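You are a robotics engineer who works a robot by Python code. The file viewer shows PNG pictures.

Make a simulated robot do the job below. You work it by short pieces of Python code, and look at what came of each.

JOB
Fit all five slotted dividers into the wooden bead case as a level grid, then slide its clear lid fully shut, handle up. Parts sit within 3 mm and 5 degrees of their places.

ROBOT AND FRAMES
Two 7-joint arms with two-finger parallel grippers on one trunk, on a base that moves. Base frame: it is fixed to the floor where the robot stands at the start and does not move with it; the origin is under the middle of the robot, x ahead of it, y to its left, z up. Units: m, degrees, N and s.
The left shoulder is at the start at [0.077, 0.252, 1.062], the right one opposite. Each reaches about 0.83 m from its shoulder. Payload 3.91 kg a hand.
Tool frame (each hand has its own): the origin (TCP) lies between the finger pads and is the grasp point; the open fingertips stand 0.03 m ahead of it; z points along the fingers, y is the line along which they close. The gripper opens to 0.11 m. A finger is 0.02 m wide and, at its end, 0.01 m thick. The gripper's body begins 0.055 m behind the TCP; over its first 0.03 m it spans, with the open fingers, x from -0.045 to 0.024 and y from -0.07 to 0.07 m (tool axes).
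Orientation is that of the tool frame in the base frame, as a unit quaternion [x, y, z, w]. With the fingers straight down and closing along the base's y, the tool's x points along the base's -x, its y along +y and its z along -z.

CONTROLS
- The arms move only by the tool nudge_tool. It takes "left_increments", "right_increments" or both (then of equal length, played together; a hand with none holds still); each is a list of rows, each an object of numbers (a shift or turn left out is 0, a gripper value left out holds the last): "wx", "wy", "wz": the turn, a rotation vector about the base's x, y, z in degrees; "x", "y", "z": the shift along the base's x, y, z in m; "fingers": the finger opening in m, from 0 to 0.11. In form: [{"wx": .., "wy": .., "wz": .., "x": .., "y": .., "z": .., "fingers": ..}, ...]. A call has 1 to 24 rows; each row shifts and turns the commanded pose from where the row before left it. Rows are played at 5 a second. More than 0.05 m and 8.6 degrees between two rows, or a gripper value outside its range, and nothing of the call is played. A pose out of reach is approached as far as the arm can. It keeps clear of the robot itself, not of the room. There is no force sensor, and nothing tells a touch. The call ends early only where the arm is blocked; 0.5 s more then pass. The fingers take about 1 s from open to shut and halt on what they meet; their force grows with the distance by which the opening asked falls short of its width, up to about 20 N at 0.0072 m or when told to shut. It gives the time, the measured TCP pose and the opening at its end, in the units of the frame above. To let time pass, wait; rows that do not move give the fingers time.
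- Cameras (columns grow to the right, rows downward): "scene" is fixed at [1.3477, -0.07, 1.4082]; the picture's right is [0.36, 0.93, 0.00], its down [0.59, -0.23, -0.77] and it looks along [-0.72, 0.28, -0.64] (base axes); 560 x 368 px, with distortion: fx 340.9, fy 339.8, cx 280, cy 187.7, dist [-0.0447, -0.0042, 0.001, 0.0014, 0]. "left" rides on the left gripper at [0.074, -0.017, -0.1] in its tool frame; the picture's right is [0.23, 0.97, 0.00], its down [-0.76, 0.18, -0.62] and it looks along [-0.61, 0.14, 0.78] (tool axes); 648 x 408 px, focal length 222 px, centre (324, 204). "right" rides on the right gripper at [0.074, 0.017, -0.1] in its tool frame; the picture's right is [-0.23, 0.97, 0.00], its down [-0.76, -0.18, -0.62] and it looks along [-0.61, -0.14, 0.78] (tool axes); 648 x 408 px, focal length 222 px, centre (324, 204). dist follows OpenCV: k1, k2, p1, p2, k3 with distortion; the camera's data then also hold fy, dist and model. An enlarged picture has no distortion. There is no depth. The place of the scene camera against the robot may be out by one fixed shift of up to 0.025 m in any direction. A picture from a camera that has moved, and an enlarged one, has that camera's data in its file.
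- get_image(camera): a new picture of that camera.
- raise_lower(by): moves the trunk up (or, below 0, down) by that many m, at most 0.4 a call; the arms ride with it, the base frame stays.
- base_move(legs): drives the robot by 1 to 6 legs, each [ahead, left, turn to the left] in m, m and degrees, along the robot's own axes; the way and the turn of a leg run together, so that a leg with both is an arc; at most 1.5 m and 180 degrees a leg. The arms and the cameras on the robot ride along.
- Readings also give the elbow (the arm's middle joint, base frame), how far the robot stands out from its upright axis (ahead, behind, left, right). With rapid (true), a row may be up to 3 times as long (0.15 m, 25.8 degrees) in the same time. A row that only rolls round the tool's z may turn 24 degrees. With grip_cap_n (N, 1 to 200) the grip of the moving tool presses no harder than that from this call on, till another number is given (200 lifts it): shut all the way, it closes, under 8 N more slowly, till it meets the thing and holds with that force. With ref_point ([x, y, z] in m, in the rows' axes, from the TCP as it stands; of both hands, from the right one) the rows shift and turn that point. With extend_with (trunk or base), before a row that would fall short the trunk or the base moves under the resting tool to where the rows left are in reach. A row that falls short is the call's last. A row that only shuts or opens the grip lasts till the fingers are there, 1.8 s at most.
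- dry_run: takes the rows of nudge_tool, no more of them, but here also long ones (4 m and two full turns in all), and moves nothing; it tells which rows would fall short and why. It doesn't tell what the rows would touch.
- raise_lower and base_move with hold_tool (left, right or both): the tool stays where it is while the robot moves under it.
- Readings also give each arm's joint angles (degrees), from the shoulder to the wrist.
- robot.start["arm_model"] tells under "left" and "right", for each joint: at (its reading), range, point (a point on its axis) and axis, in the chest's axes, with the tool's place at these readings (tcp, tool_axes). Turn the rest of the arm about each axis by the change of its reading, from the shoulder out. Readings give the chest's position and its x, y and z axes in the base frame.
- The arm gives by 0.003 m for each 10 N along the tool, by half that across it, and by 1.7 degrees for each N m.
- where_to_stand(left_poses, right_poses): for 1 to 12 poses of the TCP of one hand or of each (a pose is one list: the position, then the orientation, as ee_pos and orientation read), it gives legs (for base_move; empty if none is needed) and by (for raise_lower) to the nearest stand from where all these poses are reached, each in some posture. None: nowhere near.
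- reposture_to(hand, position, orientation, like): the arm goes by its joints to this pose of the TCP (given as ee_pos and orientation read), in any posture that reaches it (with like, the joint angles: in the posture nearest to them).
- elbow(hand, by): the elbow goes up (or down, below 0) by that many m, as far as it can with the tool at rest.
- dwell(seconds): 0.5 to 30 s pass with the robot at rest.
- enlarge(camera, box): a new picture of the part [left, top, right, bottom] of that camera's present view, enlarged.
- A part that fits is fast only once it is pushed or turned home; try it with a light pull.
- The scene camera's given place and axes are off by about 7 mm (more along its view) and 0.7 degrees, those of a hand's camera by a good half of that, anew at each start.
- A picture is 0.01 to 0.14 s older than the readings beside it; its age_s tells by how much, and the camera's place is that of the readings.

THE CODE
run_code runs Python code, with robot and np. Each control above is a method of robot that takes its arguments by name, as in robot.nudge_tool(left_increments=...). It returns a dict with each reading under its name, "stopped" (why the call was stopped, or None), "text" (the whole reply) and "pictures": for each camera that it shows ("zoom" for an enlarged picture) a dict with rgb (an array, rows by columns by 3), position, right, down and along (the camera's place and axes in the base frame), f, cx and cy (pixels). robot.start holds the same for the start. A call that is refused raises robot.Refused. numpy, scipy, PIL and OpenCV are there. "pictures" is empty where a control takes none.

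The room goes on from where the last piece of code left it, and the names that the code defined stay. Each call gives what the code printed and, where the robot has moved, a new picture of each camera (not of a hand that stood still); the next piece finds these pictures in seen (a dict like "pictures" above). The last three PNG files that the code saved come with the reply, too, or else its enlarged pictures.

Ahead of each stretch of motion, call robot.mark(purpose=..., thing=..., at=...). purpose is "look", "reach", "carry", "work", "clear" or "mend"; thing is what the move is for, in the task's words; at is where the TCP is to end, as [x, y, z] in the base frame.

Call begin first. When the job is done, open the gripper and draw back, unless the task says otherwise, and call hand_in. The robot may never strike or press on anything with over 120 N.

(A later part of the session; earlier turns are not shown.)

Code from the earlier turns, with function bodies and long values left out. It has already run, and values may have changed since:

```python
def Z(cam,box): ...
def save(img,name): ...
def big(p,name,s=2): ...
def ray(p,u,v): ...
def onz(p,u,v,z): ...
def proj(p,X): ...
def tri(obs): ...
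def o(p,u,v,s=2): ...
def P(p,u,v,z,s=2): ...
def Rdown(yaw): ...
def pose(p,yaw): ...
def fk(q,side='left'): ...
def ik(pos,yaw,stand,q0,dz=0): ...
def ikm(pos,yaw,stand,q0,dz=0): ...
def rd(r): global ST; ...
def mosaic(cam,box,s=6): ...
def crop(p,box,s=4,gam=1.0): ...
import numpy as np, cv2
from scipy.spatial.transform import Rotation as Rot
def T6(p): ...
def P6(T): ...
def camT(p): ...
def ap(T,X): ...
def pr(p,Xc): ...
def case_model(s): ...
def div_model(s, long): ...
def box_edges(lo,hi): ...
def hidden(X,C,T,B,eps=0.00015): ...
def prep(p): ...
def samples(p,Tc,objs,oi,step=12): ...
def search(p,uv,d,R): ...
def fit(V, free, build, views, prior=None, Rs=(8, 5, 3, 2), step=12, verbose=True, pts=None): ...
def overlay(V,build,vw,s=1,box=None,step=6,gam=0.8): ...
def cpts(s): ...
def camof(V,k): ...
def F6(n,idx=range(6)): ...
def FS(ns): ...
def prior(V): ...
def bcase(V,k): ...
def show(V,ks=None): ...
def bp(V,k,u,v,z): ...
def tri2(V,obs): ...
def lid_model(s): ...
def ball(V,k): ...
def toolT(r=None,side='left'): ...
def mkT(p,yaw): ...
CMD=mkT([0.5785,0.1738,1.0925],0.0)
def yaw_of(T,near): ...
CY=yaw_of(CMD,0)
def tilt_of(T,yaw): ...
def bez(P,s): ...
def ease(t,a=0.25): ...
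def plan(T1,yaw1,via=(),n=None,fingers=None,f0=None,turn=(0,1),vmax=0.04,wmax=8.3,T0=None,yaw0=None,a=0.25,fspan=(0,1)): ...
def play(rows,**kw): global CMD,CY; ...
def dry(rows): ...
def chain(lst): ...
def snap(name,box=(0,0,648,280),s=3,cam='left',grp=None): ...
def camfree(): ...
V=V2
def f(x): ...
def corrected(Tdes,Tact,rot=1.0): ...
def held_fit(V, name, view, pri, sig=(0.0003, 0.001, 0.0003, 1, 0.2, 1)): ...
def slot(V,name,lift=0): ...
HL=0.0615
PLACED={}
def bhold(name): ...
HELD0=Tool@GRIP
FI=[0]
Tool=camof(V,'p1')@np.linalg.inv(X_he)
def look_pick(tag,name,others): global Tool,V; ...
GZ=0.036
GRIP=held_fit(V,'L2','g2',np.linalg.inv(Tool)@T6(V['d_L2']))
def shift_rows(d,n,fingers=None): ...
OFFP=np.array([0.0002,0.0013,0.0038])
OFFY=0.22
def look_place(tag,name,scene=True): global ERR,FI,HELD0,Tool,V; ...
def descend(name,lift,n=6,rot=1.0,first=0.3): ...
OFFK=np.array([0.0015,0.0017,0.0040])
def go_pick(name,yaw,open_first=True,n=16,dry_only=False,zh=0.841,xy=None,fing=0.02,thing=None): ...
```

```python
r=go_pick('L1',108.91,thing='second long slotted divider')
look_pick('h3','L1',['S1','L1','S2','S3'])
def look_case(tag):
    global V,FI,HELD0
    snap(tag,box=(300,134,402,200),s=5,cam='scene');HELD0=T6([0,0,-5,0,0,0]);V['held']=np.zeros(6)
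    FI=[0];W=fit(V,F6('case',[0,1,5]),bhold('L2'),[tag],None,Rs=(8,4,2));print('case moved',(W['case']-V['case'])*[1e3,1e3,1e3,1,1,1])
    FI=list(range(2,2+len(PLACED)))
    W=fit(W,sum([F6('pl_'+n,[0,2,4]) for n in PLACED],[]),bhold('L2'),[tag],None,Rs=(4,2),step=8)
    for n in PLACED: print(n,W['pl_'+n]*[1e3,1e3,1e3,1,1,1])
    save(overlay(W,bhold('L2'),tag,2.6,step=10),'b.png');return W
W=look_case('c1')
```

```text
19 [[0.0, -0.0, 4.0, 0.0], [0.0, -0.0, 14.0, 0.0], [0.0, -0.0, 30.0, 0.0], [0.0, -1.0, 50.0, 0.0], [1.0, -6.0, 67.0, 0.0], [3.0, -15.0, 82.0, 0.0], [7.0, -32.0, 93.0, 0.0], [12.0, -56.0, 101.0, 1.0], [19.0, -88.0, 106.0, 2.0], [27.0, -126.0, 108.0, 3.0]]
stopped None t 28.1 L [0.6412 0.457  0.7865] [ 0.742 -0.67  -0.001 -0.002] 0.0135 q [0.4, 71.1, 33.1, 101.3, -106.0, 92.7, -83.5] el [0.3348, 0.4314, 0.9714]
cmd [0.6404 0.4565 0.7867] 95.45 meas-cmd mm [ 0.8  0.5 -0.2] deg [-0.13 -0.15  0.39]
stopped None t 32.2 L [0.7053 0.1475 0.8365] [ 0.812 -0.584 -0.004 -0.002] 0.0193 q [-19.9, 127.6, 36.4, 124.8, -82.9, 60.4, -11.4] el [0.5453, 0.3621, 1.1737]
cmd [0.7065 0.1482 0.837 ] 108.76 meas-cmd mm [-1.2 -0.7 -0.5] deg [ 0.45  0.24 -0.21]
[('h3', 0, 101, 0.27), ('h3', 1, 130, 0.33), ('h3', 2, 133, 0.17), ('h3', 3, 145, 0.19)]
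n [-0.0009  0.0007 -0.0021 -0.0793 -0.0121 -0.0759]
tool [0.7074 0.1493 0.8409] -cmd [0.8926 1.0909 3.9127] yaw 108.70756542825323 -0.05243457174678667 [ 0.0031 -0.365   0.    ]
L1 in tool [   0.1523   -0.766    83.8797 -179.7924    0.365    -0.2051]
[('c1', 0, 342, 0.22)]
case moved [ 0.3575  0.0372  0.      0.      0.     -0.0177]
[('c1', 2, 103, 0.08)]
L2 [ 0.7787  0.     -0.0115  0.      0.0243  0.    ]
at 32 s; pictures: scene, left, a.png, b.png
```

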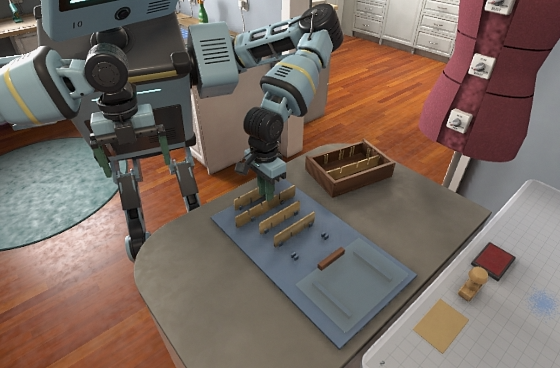

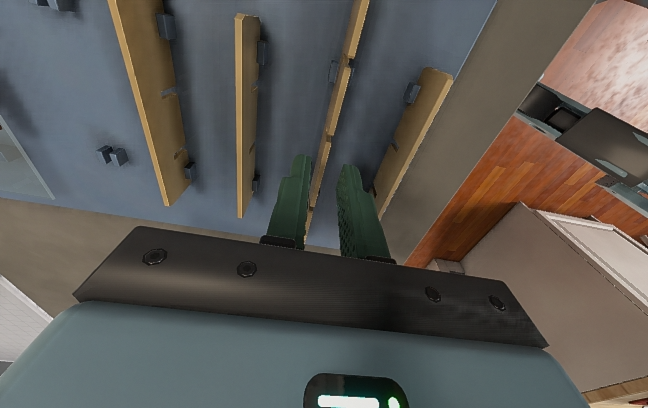

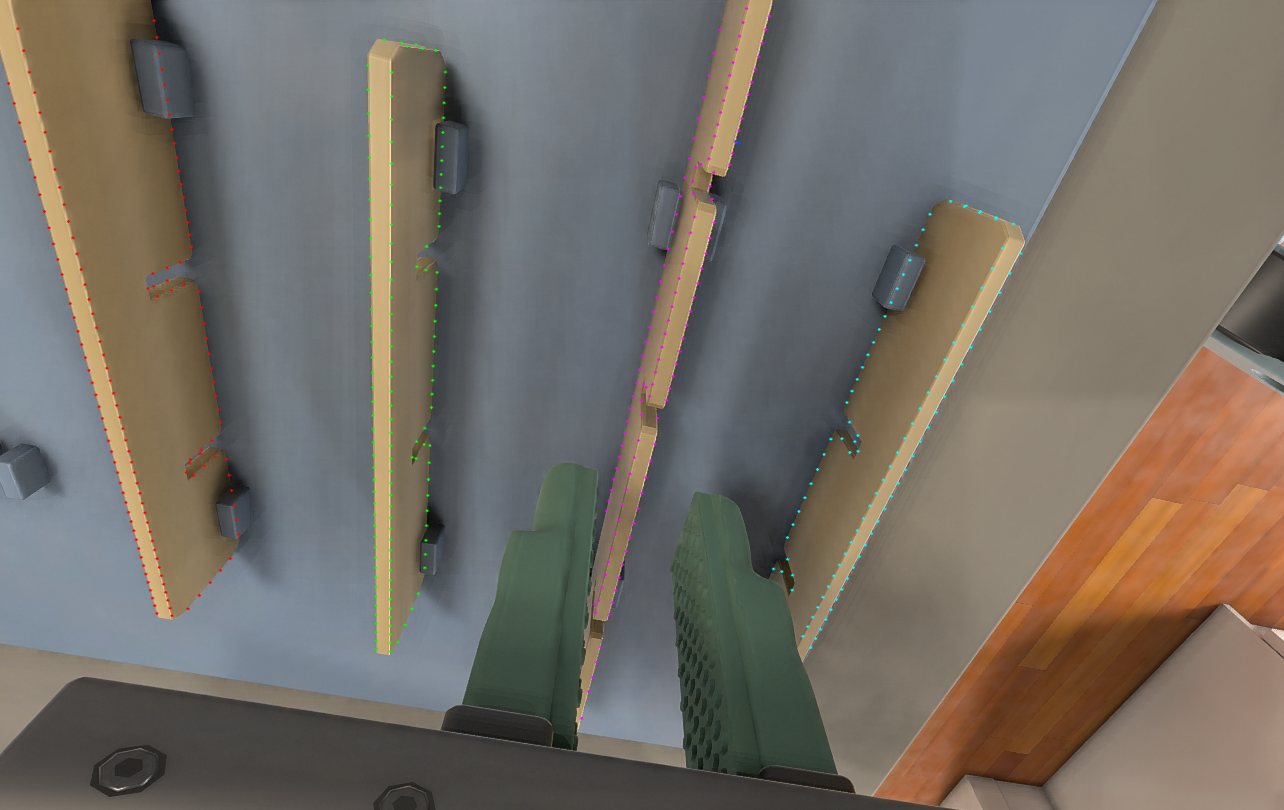

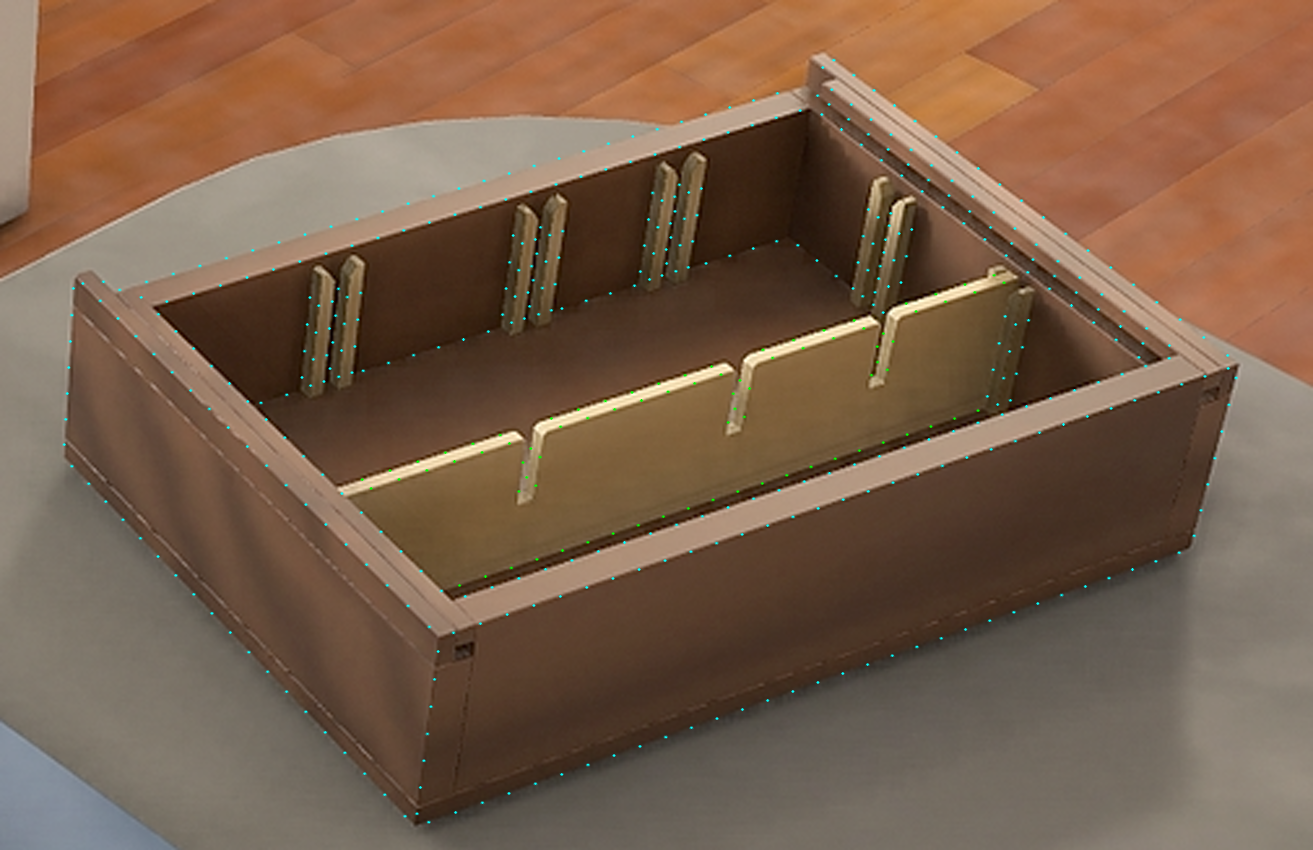

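```python
V['case']=W['case'];V['pl_L2']=W['pl_L2']
def grasp(name,yaw,others,tag,along=0.0):
    global GRIP
    des=mkT(ap(T6(V['d_'+name]),np.array([[along,0,0]]))[0]+[0,0,GZ],yaw)
    G=corrected(des,Tool)
    rows=plan(G,yaw,via=[np.r_[G[:2,3],G[2,3]+0.035]],n=5,fingers=0.014,f0=0.02,turn=(0,0.6))
    play(rows+[{'fingers':0.0}])
    look_pick(tag,name,others)
    GRIP=held_fit(V,name,tag,np.linalg.inv(Tool)@T6(V['d_'+name]),sig=(0.00015,0.001,0.00015,1,0.1,1));print('GRIP',P6(GRIP)*[1e3,1e3,1e3,1,1,1])
grasp('L1',108.91,['S1','S2','S3'],'g3')
def carry(name,yaw,n=18,go=True,off=None,turn=(0.25,0.92)):
    des=slot(V,name,HL)@np.linalg.inv(GRIP);y=yaw_of(des,yaw);print('yaw',y)
    assert abs(y-yaw)<3
    H=des.copy();H[:3,3]-=(OFFP if off is None else off);H[:3,:3]=Rot.from_euler('z',-OFFY,degrees=True).as_matrix()@H[:3,:3]
    p0=CMD[:3,3].copy();p1=H[:3,3]
    rows=plan(H,yaw,via=[p0+[0,0,0.08],p0+[0,0,0.12],p0+[0,0,0.12],p1+[0,0,0.05],p1+[0,0,0.03]],turn=turn,n=n,vmax=0.038,a=0.2,fingers=0.0)
    c=p0.copy();y=0;tr=[]
    for w in rows: c=c+[w['x'],w['y'],w['z']];y+=w['wz'];tr.append(np.r_[(c-p0)*1e3,y].round(0))
    print(len(rows),[t.tolist() for t in tr])
    if not go: dry(rows);return
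    robot.mark(purpose='carry',thing=('long' if name[0]=='L' else 'short')+' slotted divider into the bead case',at=list(map(float,p1-[0,0,HL])))
    return play(rows)
carry('L1',275.85,go=False,turn=(0.2,0.97))
```

```text
stopped None t 34.1 L [0.7049 0.1503 0.7895] [ 0.814 -0.581  0.001  0.002] 0.0037 q [-26.2, 129.2, 34.2, 123.3, -88.9, 54.4, -8.6] el [0.5619, 0.3585, 1.1572]
cmd [0.7071 0.1488 0.7891] 108.96 meas-cmd mm [-2.2  1.5  0.4] deg [0.09 0.16 0.  ]
[('g3', 0, 142, 0.31), ('g3', 2, 142, 0.34), ('g3', 3, 60, 0.25)]
n [-0.0021 -0.0005 -0.0005 -0.059   0.1448 -0.0175]
tool [0.7069 0.151  0.7941] -cmd [-0.1332  2.1406  4.993 ] yaw 109.1134255808046 0.15096993130470082 [-0.0666  0.2174  0.0001]
L1 in tool [   1.1869   -0.6687   37.0843 -179.7221   -0.2177    0.2005]
[('g3', 0, 141, 0.29)]
grip change [-0.0804 -0.6228 -0.0224 -0.2925 -0.0014  0.1381]
GRIP [  1.1043  -0.0463  37.1094 179.9859  -0.2156   0.0624]
yaw 275.89324319149495
31 [[-0.0, 0.0, 2.0, 0.0], [-0.0, 0.0, 6.0, 0.0], [-0.0, 0.0, 14.0, 0.0], [-0.0, 0.0, 23.0, 0.0], [-0.0, 0.0, 35.0, 0.0], [-0.0, 1.0, 48.0, 0.0], [-1.0, 2.0, 61.0, 1.0], [-2.0, 5.0, 72.0, 4.0], [-4.0, 10.0, 81.0, 9.0], [-6.0, 16.0, 89.0, 17.0], [-10.0, 26.0, 96.0, 25.0], [-14.0, 38.0, 101.0, 33.0], [-20.0, 54.0, 105.0, 41.0], [-27.0, 72.0, 107.0, 49.0], [-34.0, 93.0, 109.0, 58.0], [-43.0, 115.0, 109.0, 66.0], [-52.0, 140.0, 109.0, 74.0], [-61.0, 165.0, 108.0, 82.0], [-70.0, 190.0, 106.0, 90.0], [-79.0, 214.0, 103.0, 99.0], [-87.0, 236.0, 100.0, 107.0], [-95.0, 256.0, 96.0, 115.0], [-101.0, 273.0, 92.0, 123.0], [-106.0, 285.0, 87.0, 132.0], [-109.0, 294.0, 81.0, 140.0], [-111.0, 299.0, 76.0, 148.0], [-111.0, 301.0, 71.0, 156.0], [-112.0, 301.0, 67.0, 162.0], [-112.0, 302.0, 65.0, 165.0], [-112.0, 302.0, 63.0, 167.0], [-112.0, 302.0, 62.0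, 167.0]]
every row is in reach
at 34 s; pictures: scene, left, a.png
```

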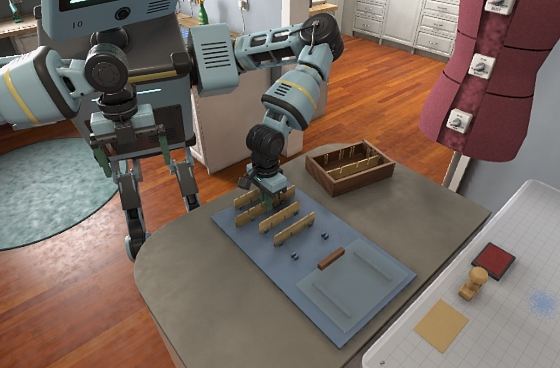

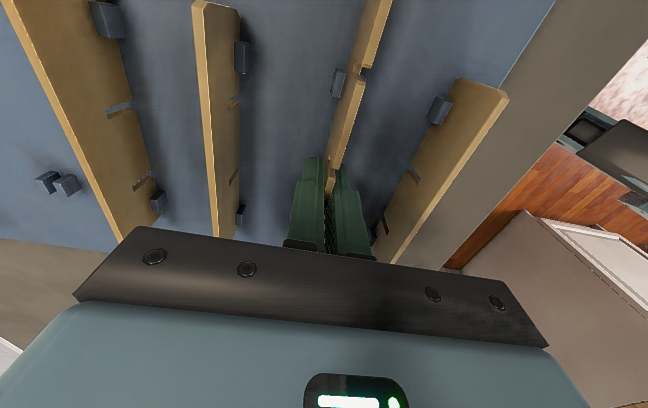

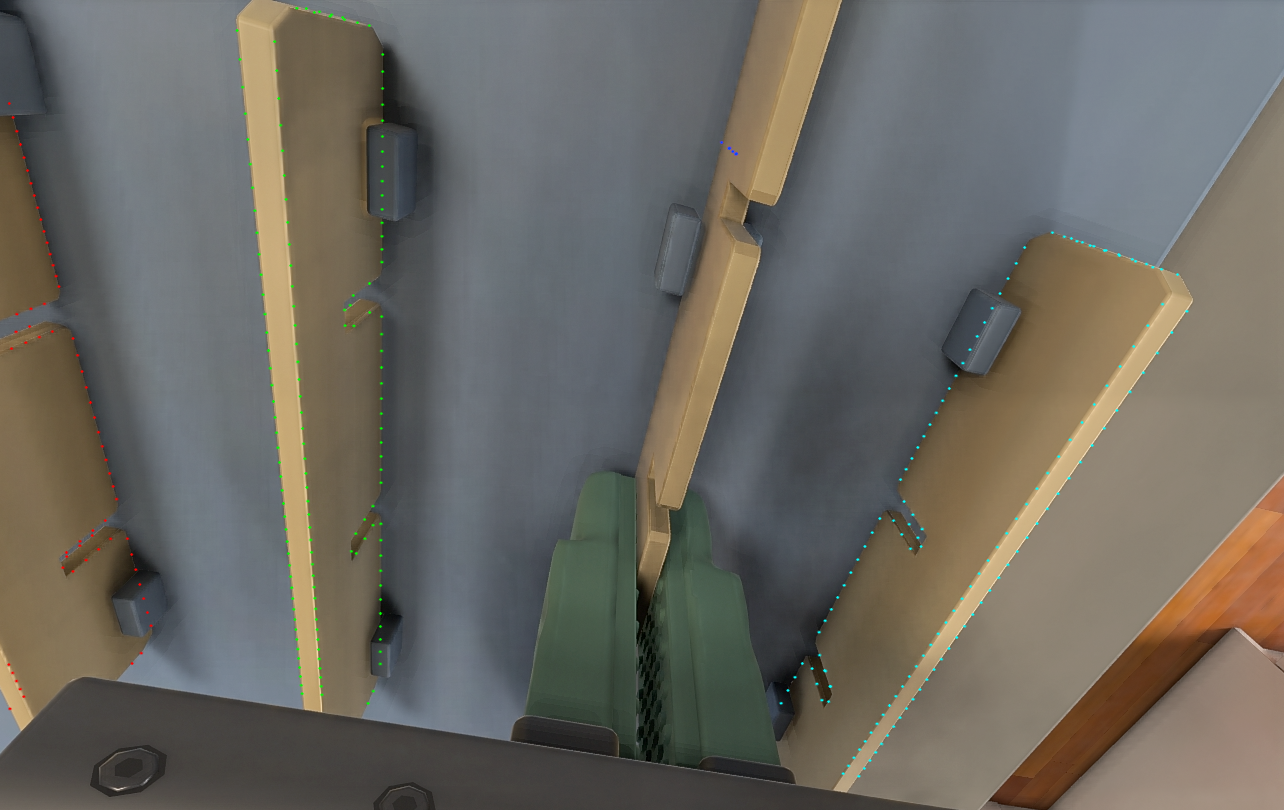

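```python
def carry2(name,yaw,off=None):
    des=slot(V,name,HL)@np.linalg.inv(GRIP);y=yaw_of(des,yaw);assert abs(y-yaw)<3,y
    H=des.copy();H[:3,3]-=(OFFP if off is None else off);H[:3,:3]=Rot.from_euler('z',-OFFY,degrees=True).as_matrix()@H[:3,:3]
    robot.mark(purpose='carry',thing=('long' if name[0]=='L' else 'short')+' slotted divider into the bead case',at=list(map(float,H[:3,3]-[0,0,HL])))
    r=play(shift_rows([0,0,0.06],5,0.0))
    if r['left_grip_width']<0.002: print('LOST');return r
    p0=CMD[:3,3].copy();p1=H[:3,3]
    rows=plan(H,yaw,via=[p0+[0,0.01,0.04],p1+[0,-0.01,0.06]],turn=(0,1),n=14,vmax=0.035,wmax=8.5,a=0.25,fingers=0.0);print(len(rows))
    return play(rows)
r=carry2('L1',275.85)
look_place('p5','L1')
```

```text
stopped None t 35.6 L [0.7073 0.1487 0.8498] [ 0.814 -0.581  0.001  0.002] 0.0037 q [-17.5, 126.6, 37.1, 125.0, -80.5, 62.2, -12.5] el [0.5398, 0.365, 1.1783]
cmd [0.7071 0.1488 0.8491] 108.96 meas-cmd mm [ 0.2 -0.1  0.7] deg [0.09 0.16 0.  ]
24
stopped None t 40.7 L [0.5952 0.4512 0.8509] [ 0.671  0.741  0.002 -0.002] 0.0037 q [-12.8, 66.9, 56.5, 110.8, -102.5, 103.9, 96.8] el [0.2957, 0.4284, 0.974]
cmd [0.5954 0.4504 0.8515] 275.67 meas-cmd mm [-0.2  0.8 -0.6] deg [ 0.11 -0.02  0.  ]
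[('p5', 0, 470, 0.61), ('p5', 2, 159, 0.67)]
n [-0.0027 -0.002   0.0002 -0.249   0.1135  0.1897] sd [0.0002 0.0002 0.0001 0.0498 0.0419 0.0371]
tool-cmd [0.6044 0.8691 3.4101] yaw -0.022389685412861127
held vs slot [-0.477  -0.5332 61.11   -0.2615  0.0104 -0.2434]
[('p5s', 1, 120, 0.06)]
scene says: held change (along, up, pitch) [-0.064  -0.2524 -0.0519]
at 41 s; pictures: scene, left, a.png, b.png
```

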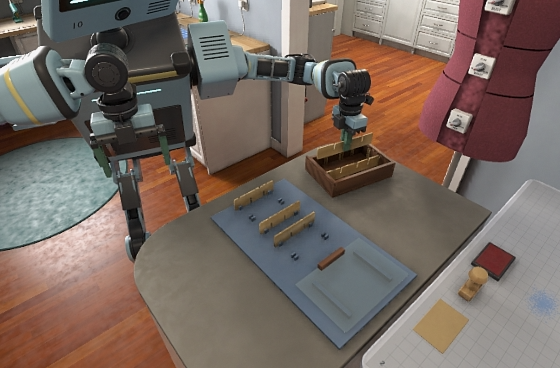

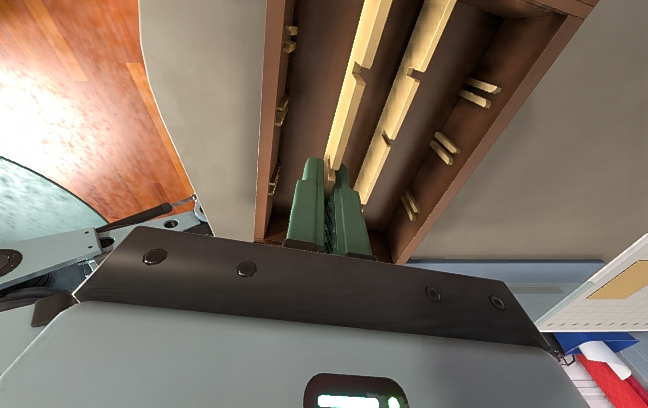

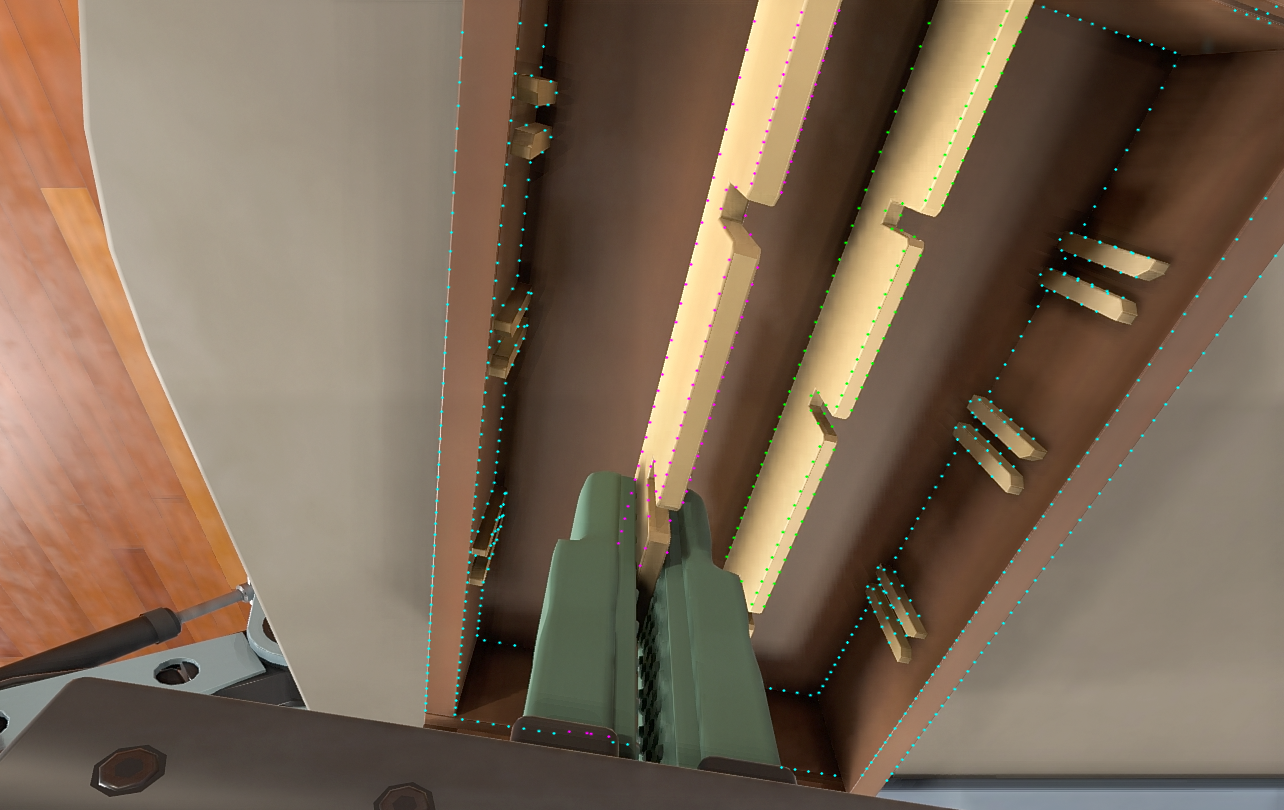

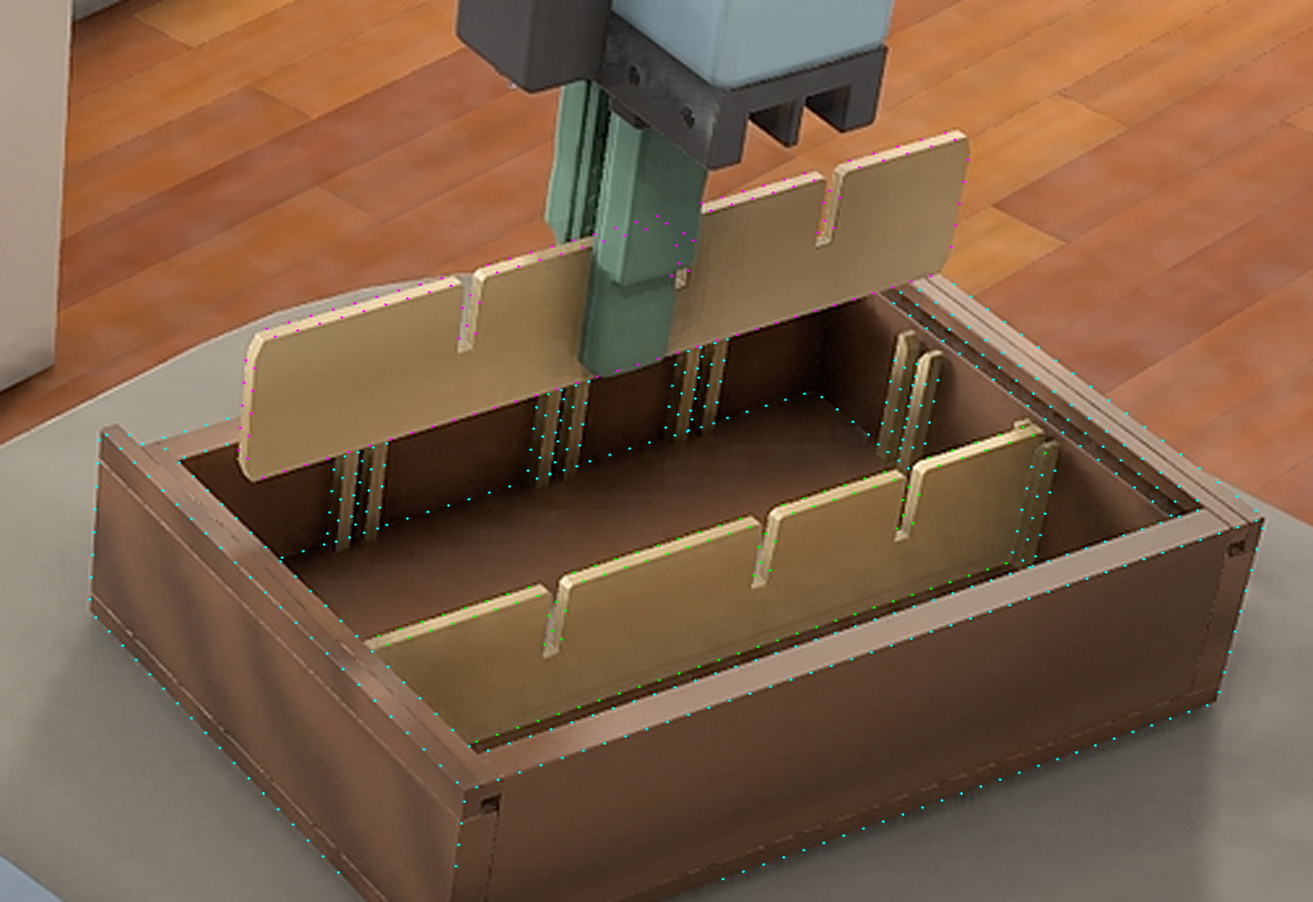

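```python
r=play(descend('L1',0.030,6))
look_place('p6','L1')
```

```text
stopped None t 42.3 L [0.5951 0.4514 0.8206] [ 0.67   0.742 -0.001 -0.001] 0.0037 q [-13.4, 65.7, 52.5, 110.1, -104.4, 99.5, 96.3] el [0.2911, 0.4241, 0.9702]
cmd [0.595  0.4508 0.8204] 275.92 meas-cmd mm [0.1 0.6 0.2] deg [-0.21 -0.14 -0.08]
[('p6', 0, 447, 0.45), ('p6', 2, 177, 0.26)]
n [-0.0002  0.0002  0.0005 -0.1357  0.0665 -0.0489] sd [0.0001 0.0001 0.0001 0.0385 0.0397 0.0345]
tool-cmd [0.3824 1.2099 4.1705] yaw 0.16959108634239328
held vs slot [ 0.147   0.26   30.754   0.1084  0.3307  0.1923]
[('p6s', 1, 114, 0.09)]
scene says: held change (along, up, pitch) [-0.2133  0.2958  0.0264]
at 42 s; pictures: scene, left, a.png, b.png
```

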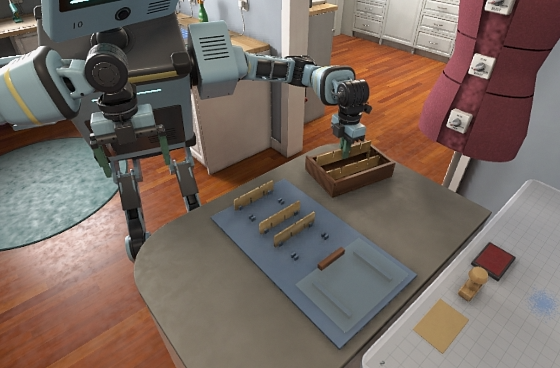

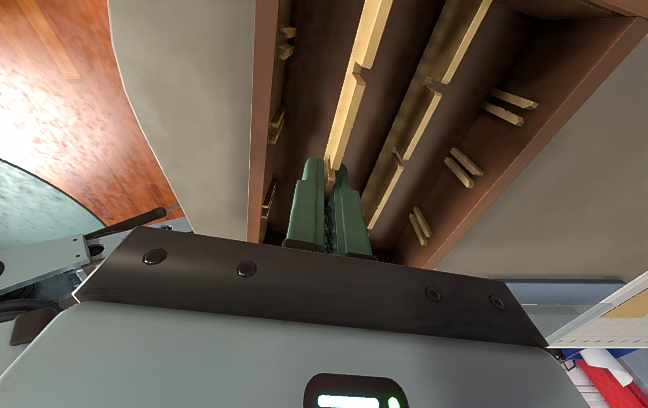

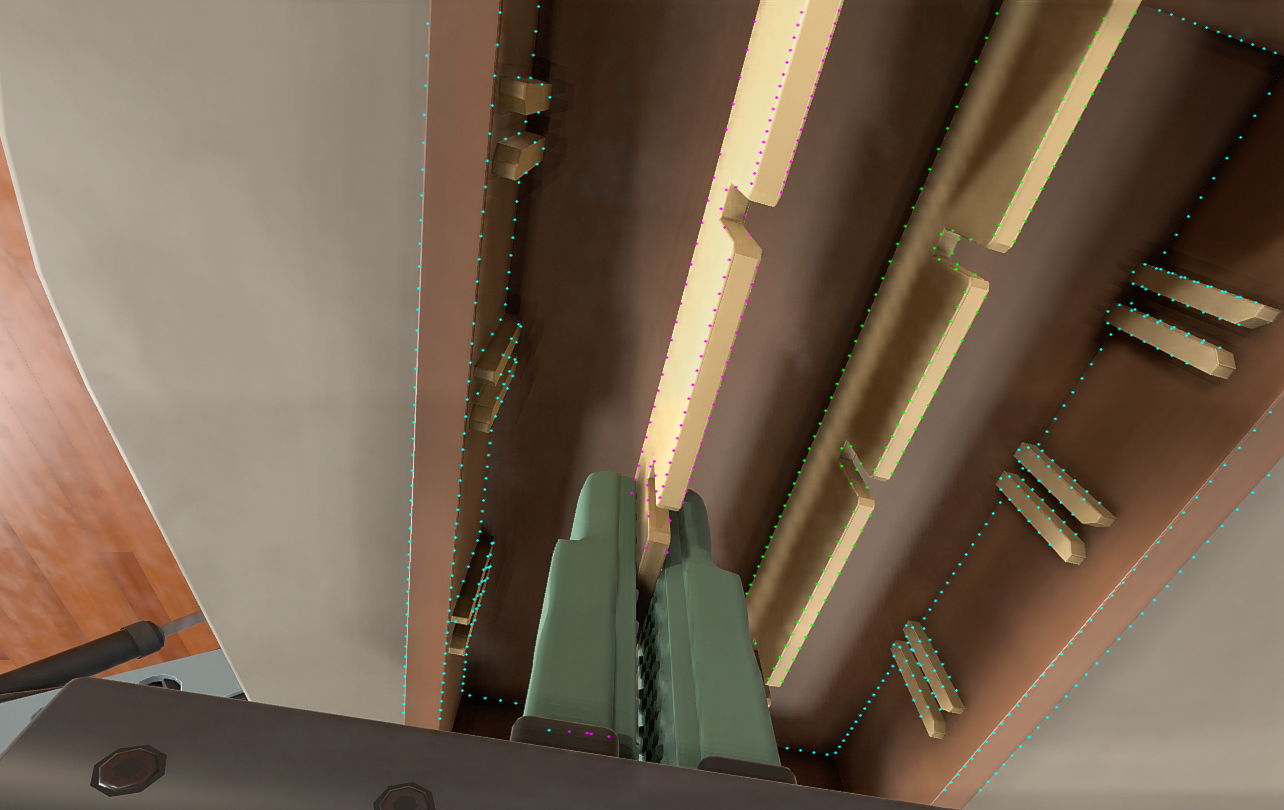

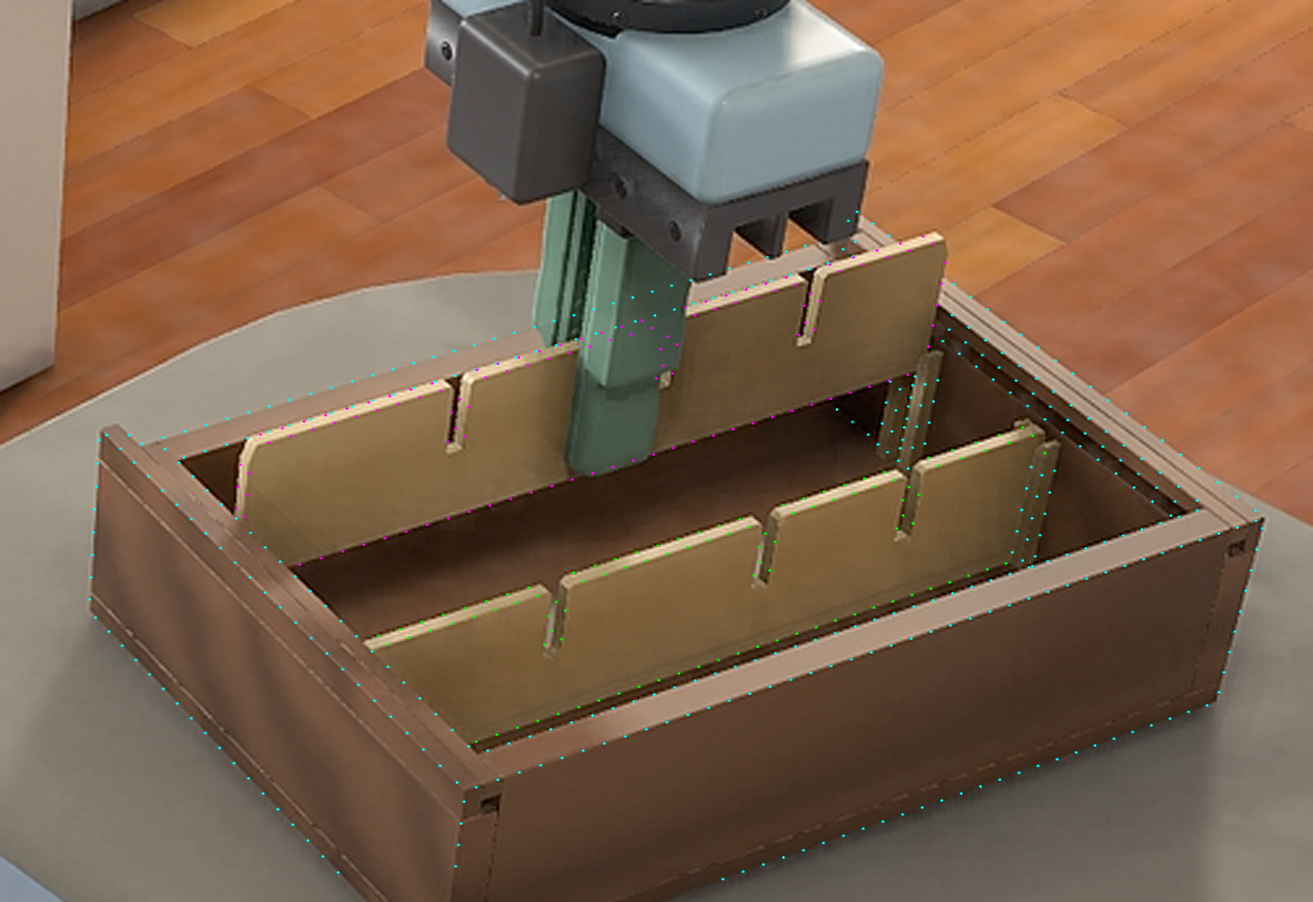

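```python
r=play(descend('L1',-0.0003,6,rot=0.5))
look_place('p7','L1')
go_pick('S2',288.92,dry_only=True)
```

```text
stopped None t 43.8 L [0.5944 0.4519 0.7908] [ 0.669  0.743  0.002 -0.001] 0.0037 q [-14.9, 65.6, 48.1, 109.0, -106.2, 93.8, 96.3] el [0.2885, 0.4263, 0.9666]
cmd [0.5952 0.4505 0.7893] 275.82 meas-cmd mm [-0.8  1.4  1.5] deg [-0.12 -0.33  0.18]
[('p7', 0, 388, 0.42), ('p7', 2, 211, 0.66)]
n [-0.0013 -0.0004  0.0009 -0.1743  0.1161 -0.0539] sd [0.0001 0.0001 0.0001 0.0397 0.0414 0.0325]
tool-cmd [0.2824 0.7921 4.3779] yaw 0.23268543805698982
held vs slot [-0.4864  0.1153 -0.0952 -0.0462  0.1248  0.1591]
[('p7s', 1, 82, 0.09)]
scene says: held change (along, up, pitch) [-0.0811  0.3228 -0.0464]
19 [[0.0, -0.0, 4.0, 0.0], [0.0, -0.0, 14.0, 0.0], [0.0, -0.0, 30.0, 0.0], [1.0, -1.0, 50.0, 0.0], [3.0, -5.0, 67.0, 0.0], [8.0, -14.0, 82.0, 0.0], [17.0, -29.0, 92.0, 0.0], [30.0, -51.0, 100.0, 1.0], [47.0, -81.0, 105.0, 2.0], [68.0, -115.0, 107.0, 3.0]]
every row is in reach
at 44 s; pictures: scene, left, a.png, b.png
```

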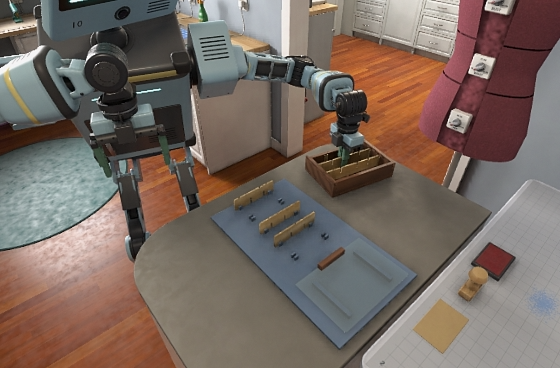

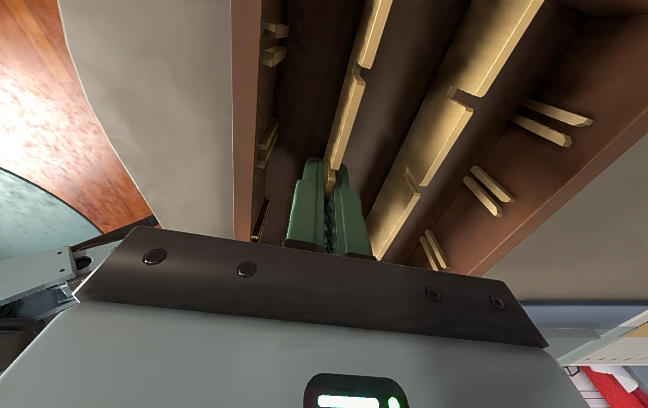

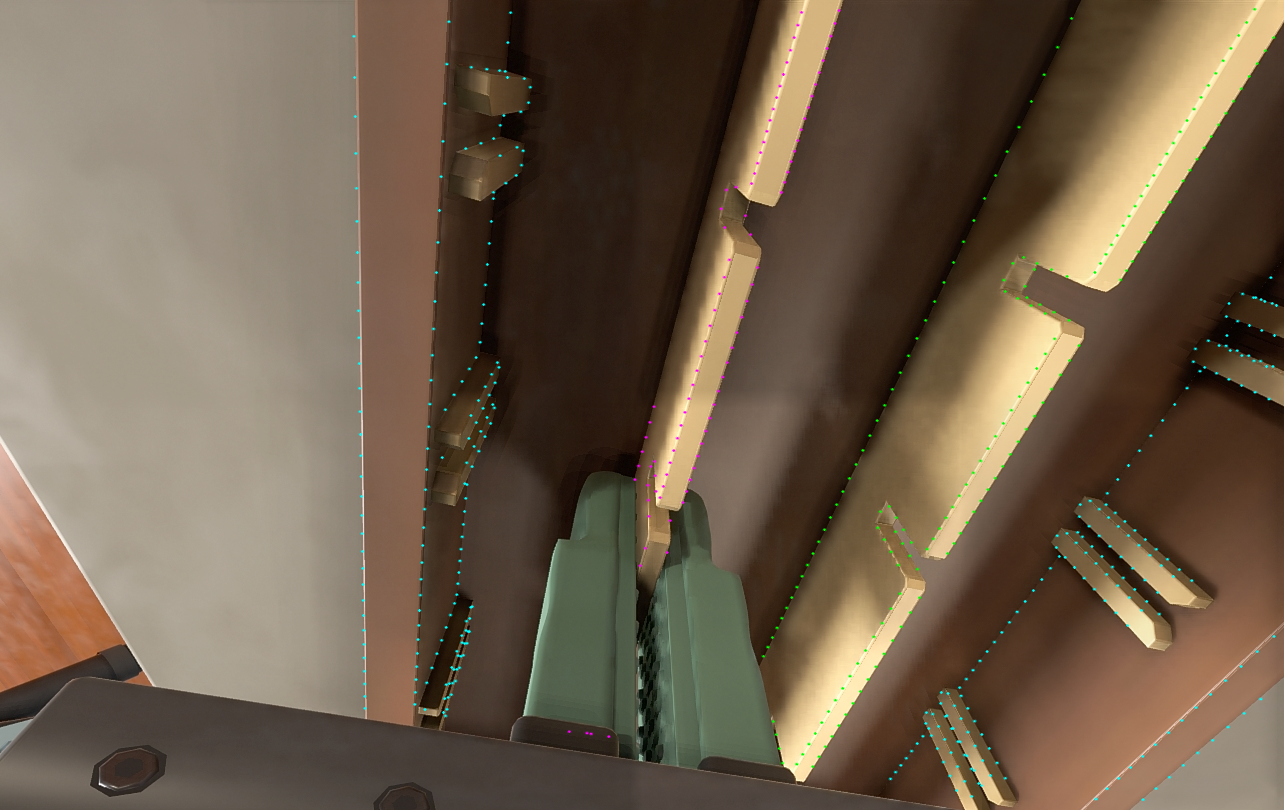

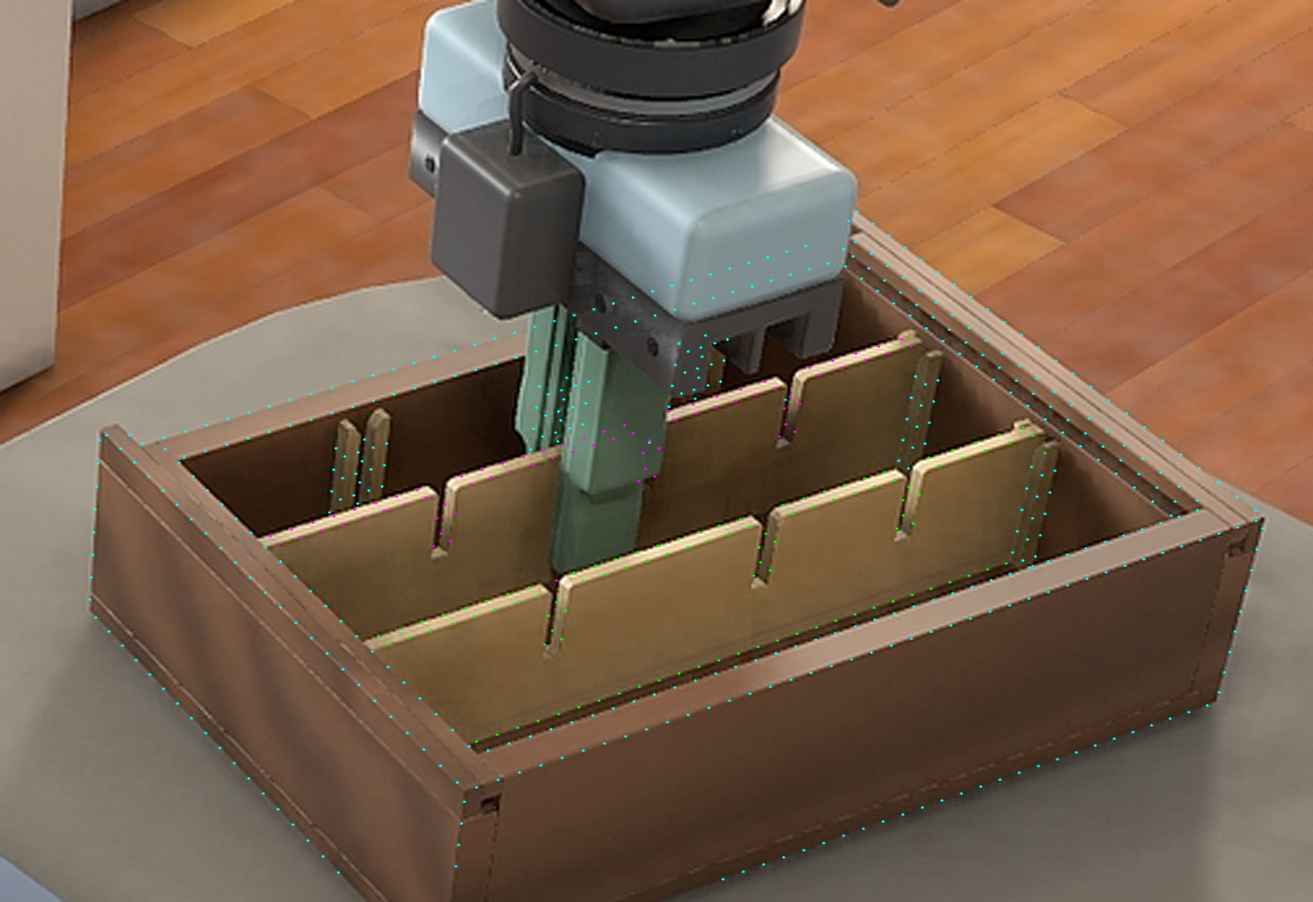

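```python
PLACED['L1']=1;V['pl_L1']=np.array([-0.0005,0,0,0,0,0.])
SLOT={'S2':'v2','S1':'v3','S3':'v1'}
def gp(name): return ap(T6(V['d_'+name]),np.array([[-0.009,0,0]]))[0][:2]
OFFK=np.array([0.0008,0.0015,0.0042])
r=go_pick('S2',288.92,xy=gp('S2'),thing='first short slotted divider')
look_pick('h4','S2',['S1','S2','S3'])
W=look_case('c2')
```

```text
20 [[0.0, -0.0, 3.0, 0.0], [0.0, -0.0, 13.0, 0.0], [0.0, -0.0, 27.0, 0.0], [1.0, -1.0, 46.0, 0.0], [2.0, -4.0, 63.0, 0.0], [6.0, -11.0, 78.0, 0.0], [14.0, -24.0, 89.0, 0.0], [25.0, -43.0, 98.0, 0.0], [40.0, -69.0, 103.0, 1.0], [58.0, -100.0, 106.0, 3.0]]
stopped None t 44.6 L [0.5948 0.4505 0.7903] [ 0.669  0.743  0.    -0.002] 0.0138 q [-14.9, 65.7, 47.9, 109.0, -106.2, 93.8, 96.3] el [0.2882, 0.4229, 0.9687]
cmd [0.5952 0.4505 0.7893] 275.82 meas-cmd mm [-0.4  0.   1. ] deg [-0.21 -0.09  0.18]
stopped None t 49.0 L [0.7646 0.1578 0.8354] [0.581 0.814 0.    0.   ] 0.0202 q [-31.1, 127.6, 48.5, 111.5, -81.3, 66.2, 160.4] el [0.5664, 0.3619, 1.1436]
cmd [0.765  0.1586 0.8368] 288.77 meas-cmd mm [-0.4 -0.8 -1.4] deg [-0.    0.    0.19]
[('h4', 0, 147, 0.21), ('h4', 2, 118, 0.32), ('h4', 3, 114, 0.24), ('h4', 5, 120, 0.24)]
n [ 0.0007  0.      0.     -0.1064  0.1558 -0.1106]
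tool [0.7675 0.159  0.8392] -cmd [2.513  0.4118 2.3831] yaw 289.14898279052744 0.37898279052740236 [-0.0231 -0.0211 -0.    ]
S2 in tool [ 10.62    -1.2578  82.0191 179.8562   0.021    0.2319]
[('c2', 0, 297, 0.24)]
case moved [-0.0261  0.0005  0.      0.      0.     -0.0134]
[('c2', 2, 102, 0.09), ('c2', 3, 93, 0.08)]
L2 [ 0.9789  0.     -0.0334  0.      0.0098  0.    ]
L1 [-0.5337  0.      0.3841  0.     -0.0546  0.    ]
at 49 s; pictures: scene, left, a.png, b.png
```

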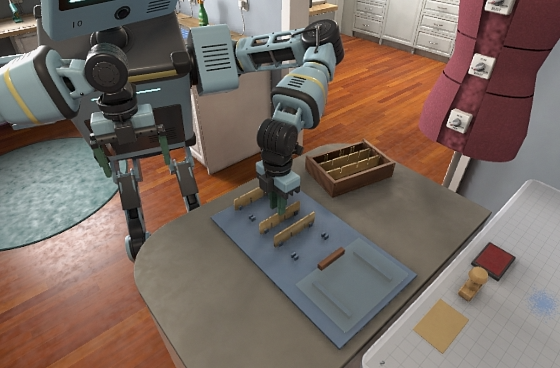

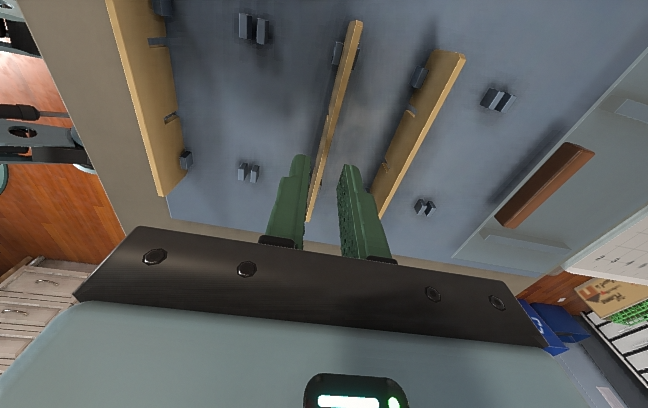

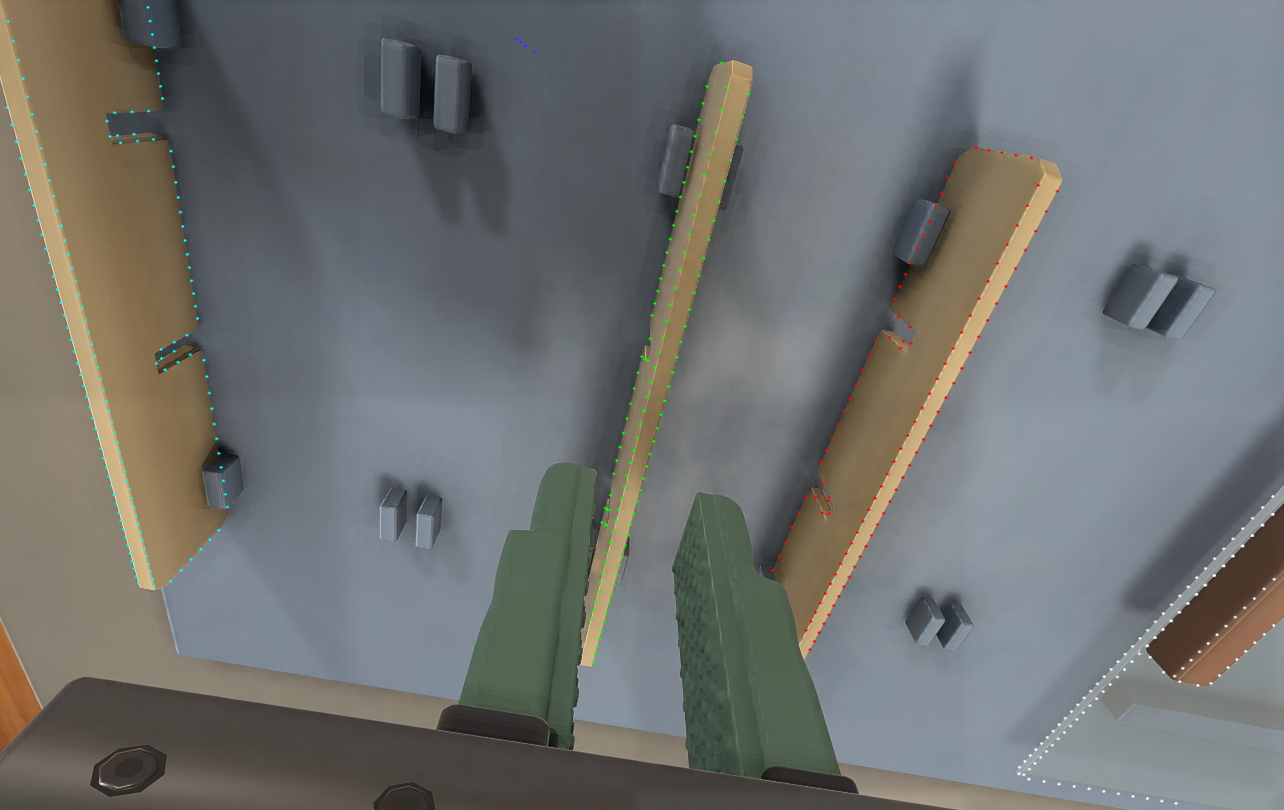

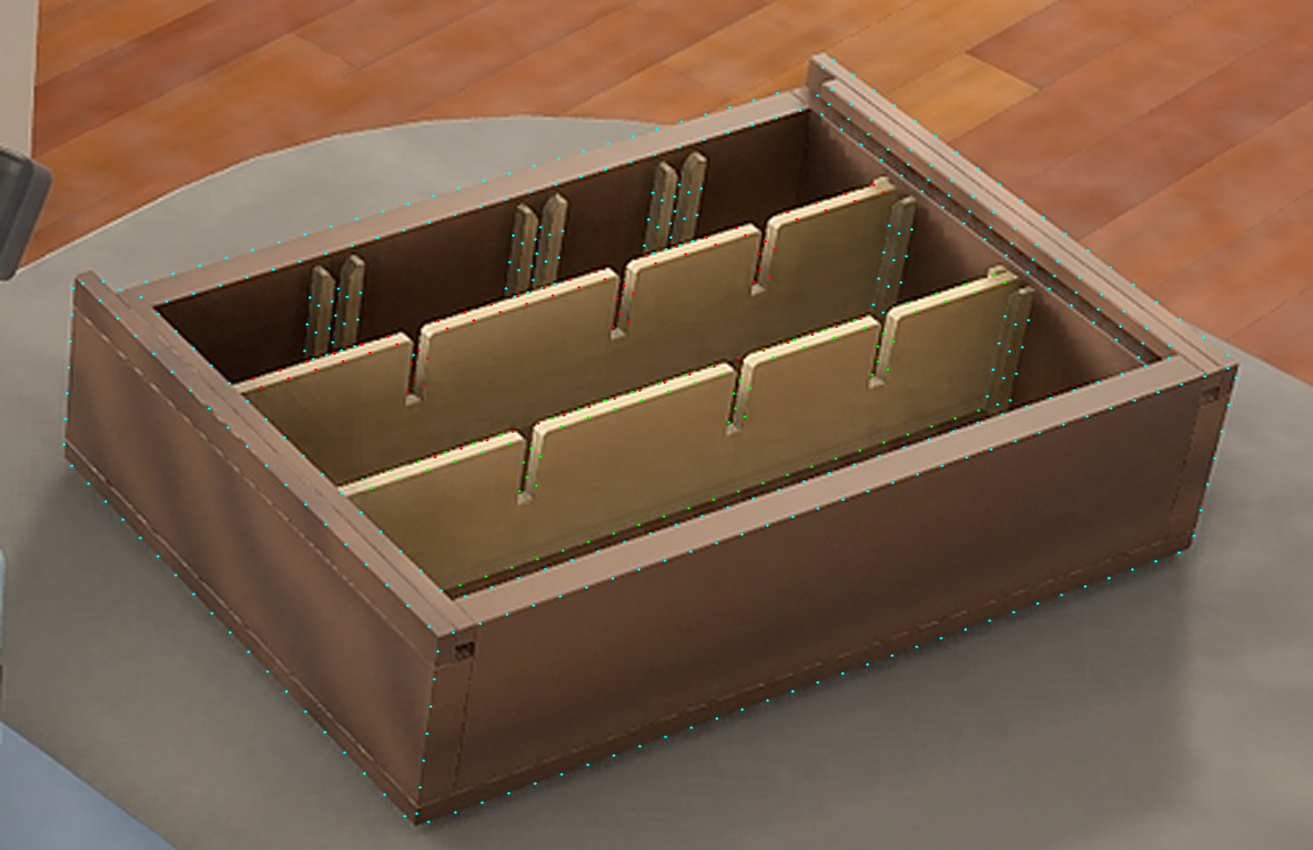

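```python
V['case']=W['case'];V['pl_L2'][0]=0.0008
grasp('S2',288.92,['S1','S3'],'g4',along=-0.009)
```

```text
stopped None t 50.9 L [0.7619 0.1599 0.7893] [ 0.585  0.811 -0.001  0.001] 0.0036 q [-35.7, 128.8, 45.8, 110.7, -85.6, 60.6, 161.6] el [0.5753, 0.357, 1.1279]
cmd [0.7633 0.1597 0.7908] 288.54 meas-cmd mm [-1.4  0.2 -1.5] deg [-0.17 -0.05 -0.15]
[('g4', 0, 60, 0.57), ('g4', 3, 134, 0.22), ('g4', 5, 26, 0.38)]
n [ 0.0019  0.0015  0.0013  0.052   0.026  -0.032 ]
tool [0.7656 0.1607 0.7946] -cmd [2.3206 1.0162 3.7981] yaw 288.52708693285524 -0.013921787704418875 [ 0.0693 -0.0709  0.    ]
S2 in tool [  8.4118  -0.0257  37.4047 179.7633   0.0704  -0.3901]
[('g4', 0, 105, 0.29)]
grip change [ 0.0704  0.0638  0.028   0.1698  0.0114 -0.1847]
GRIP [  8.4818  -0.0901  37.3768 179.9334   0.0598  -0.2054]
at 51 s; pictures: scene, left, a.png
```

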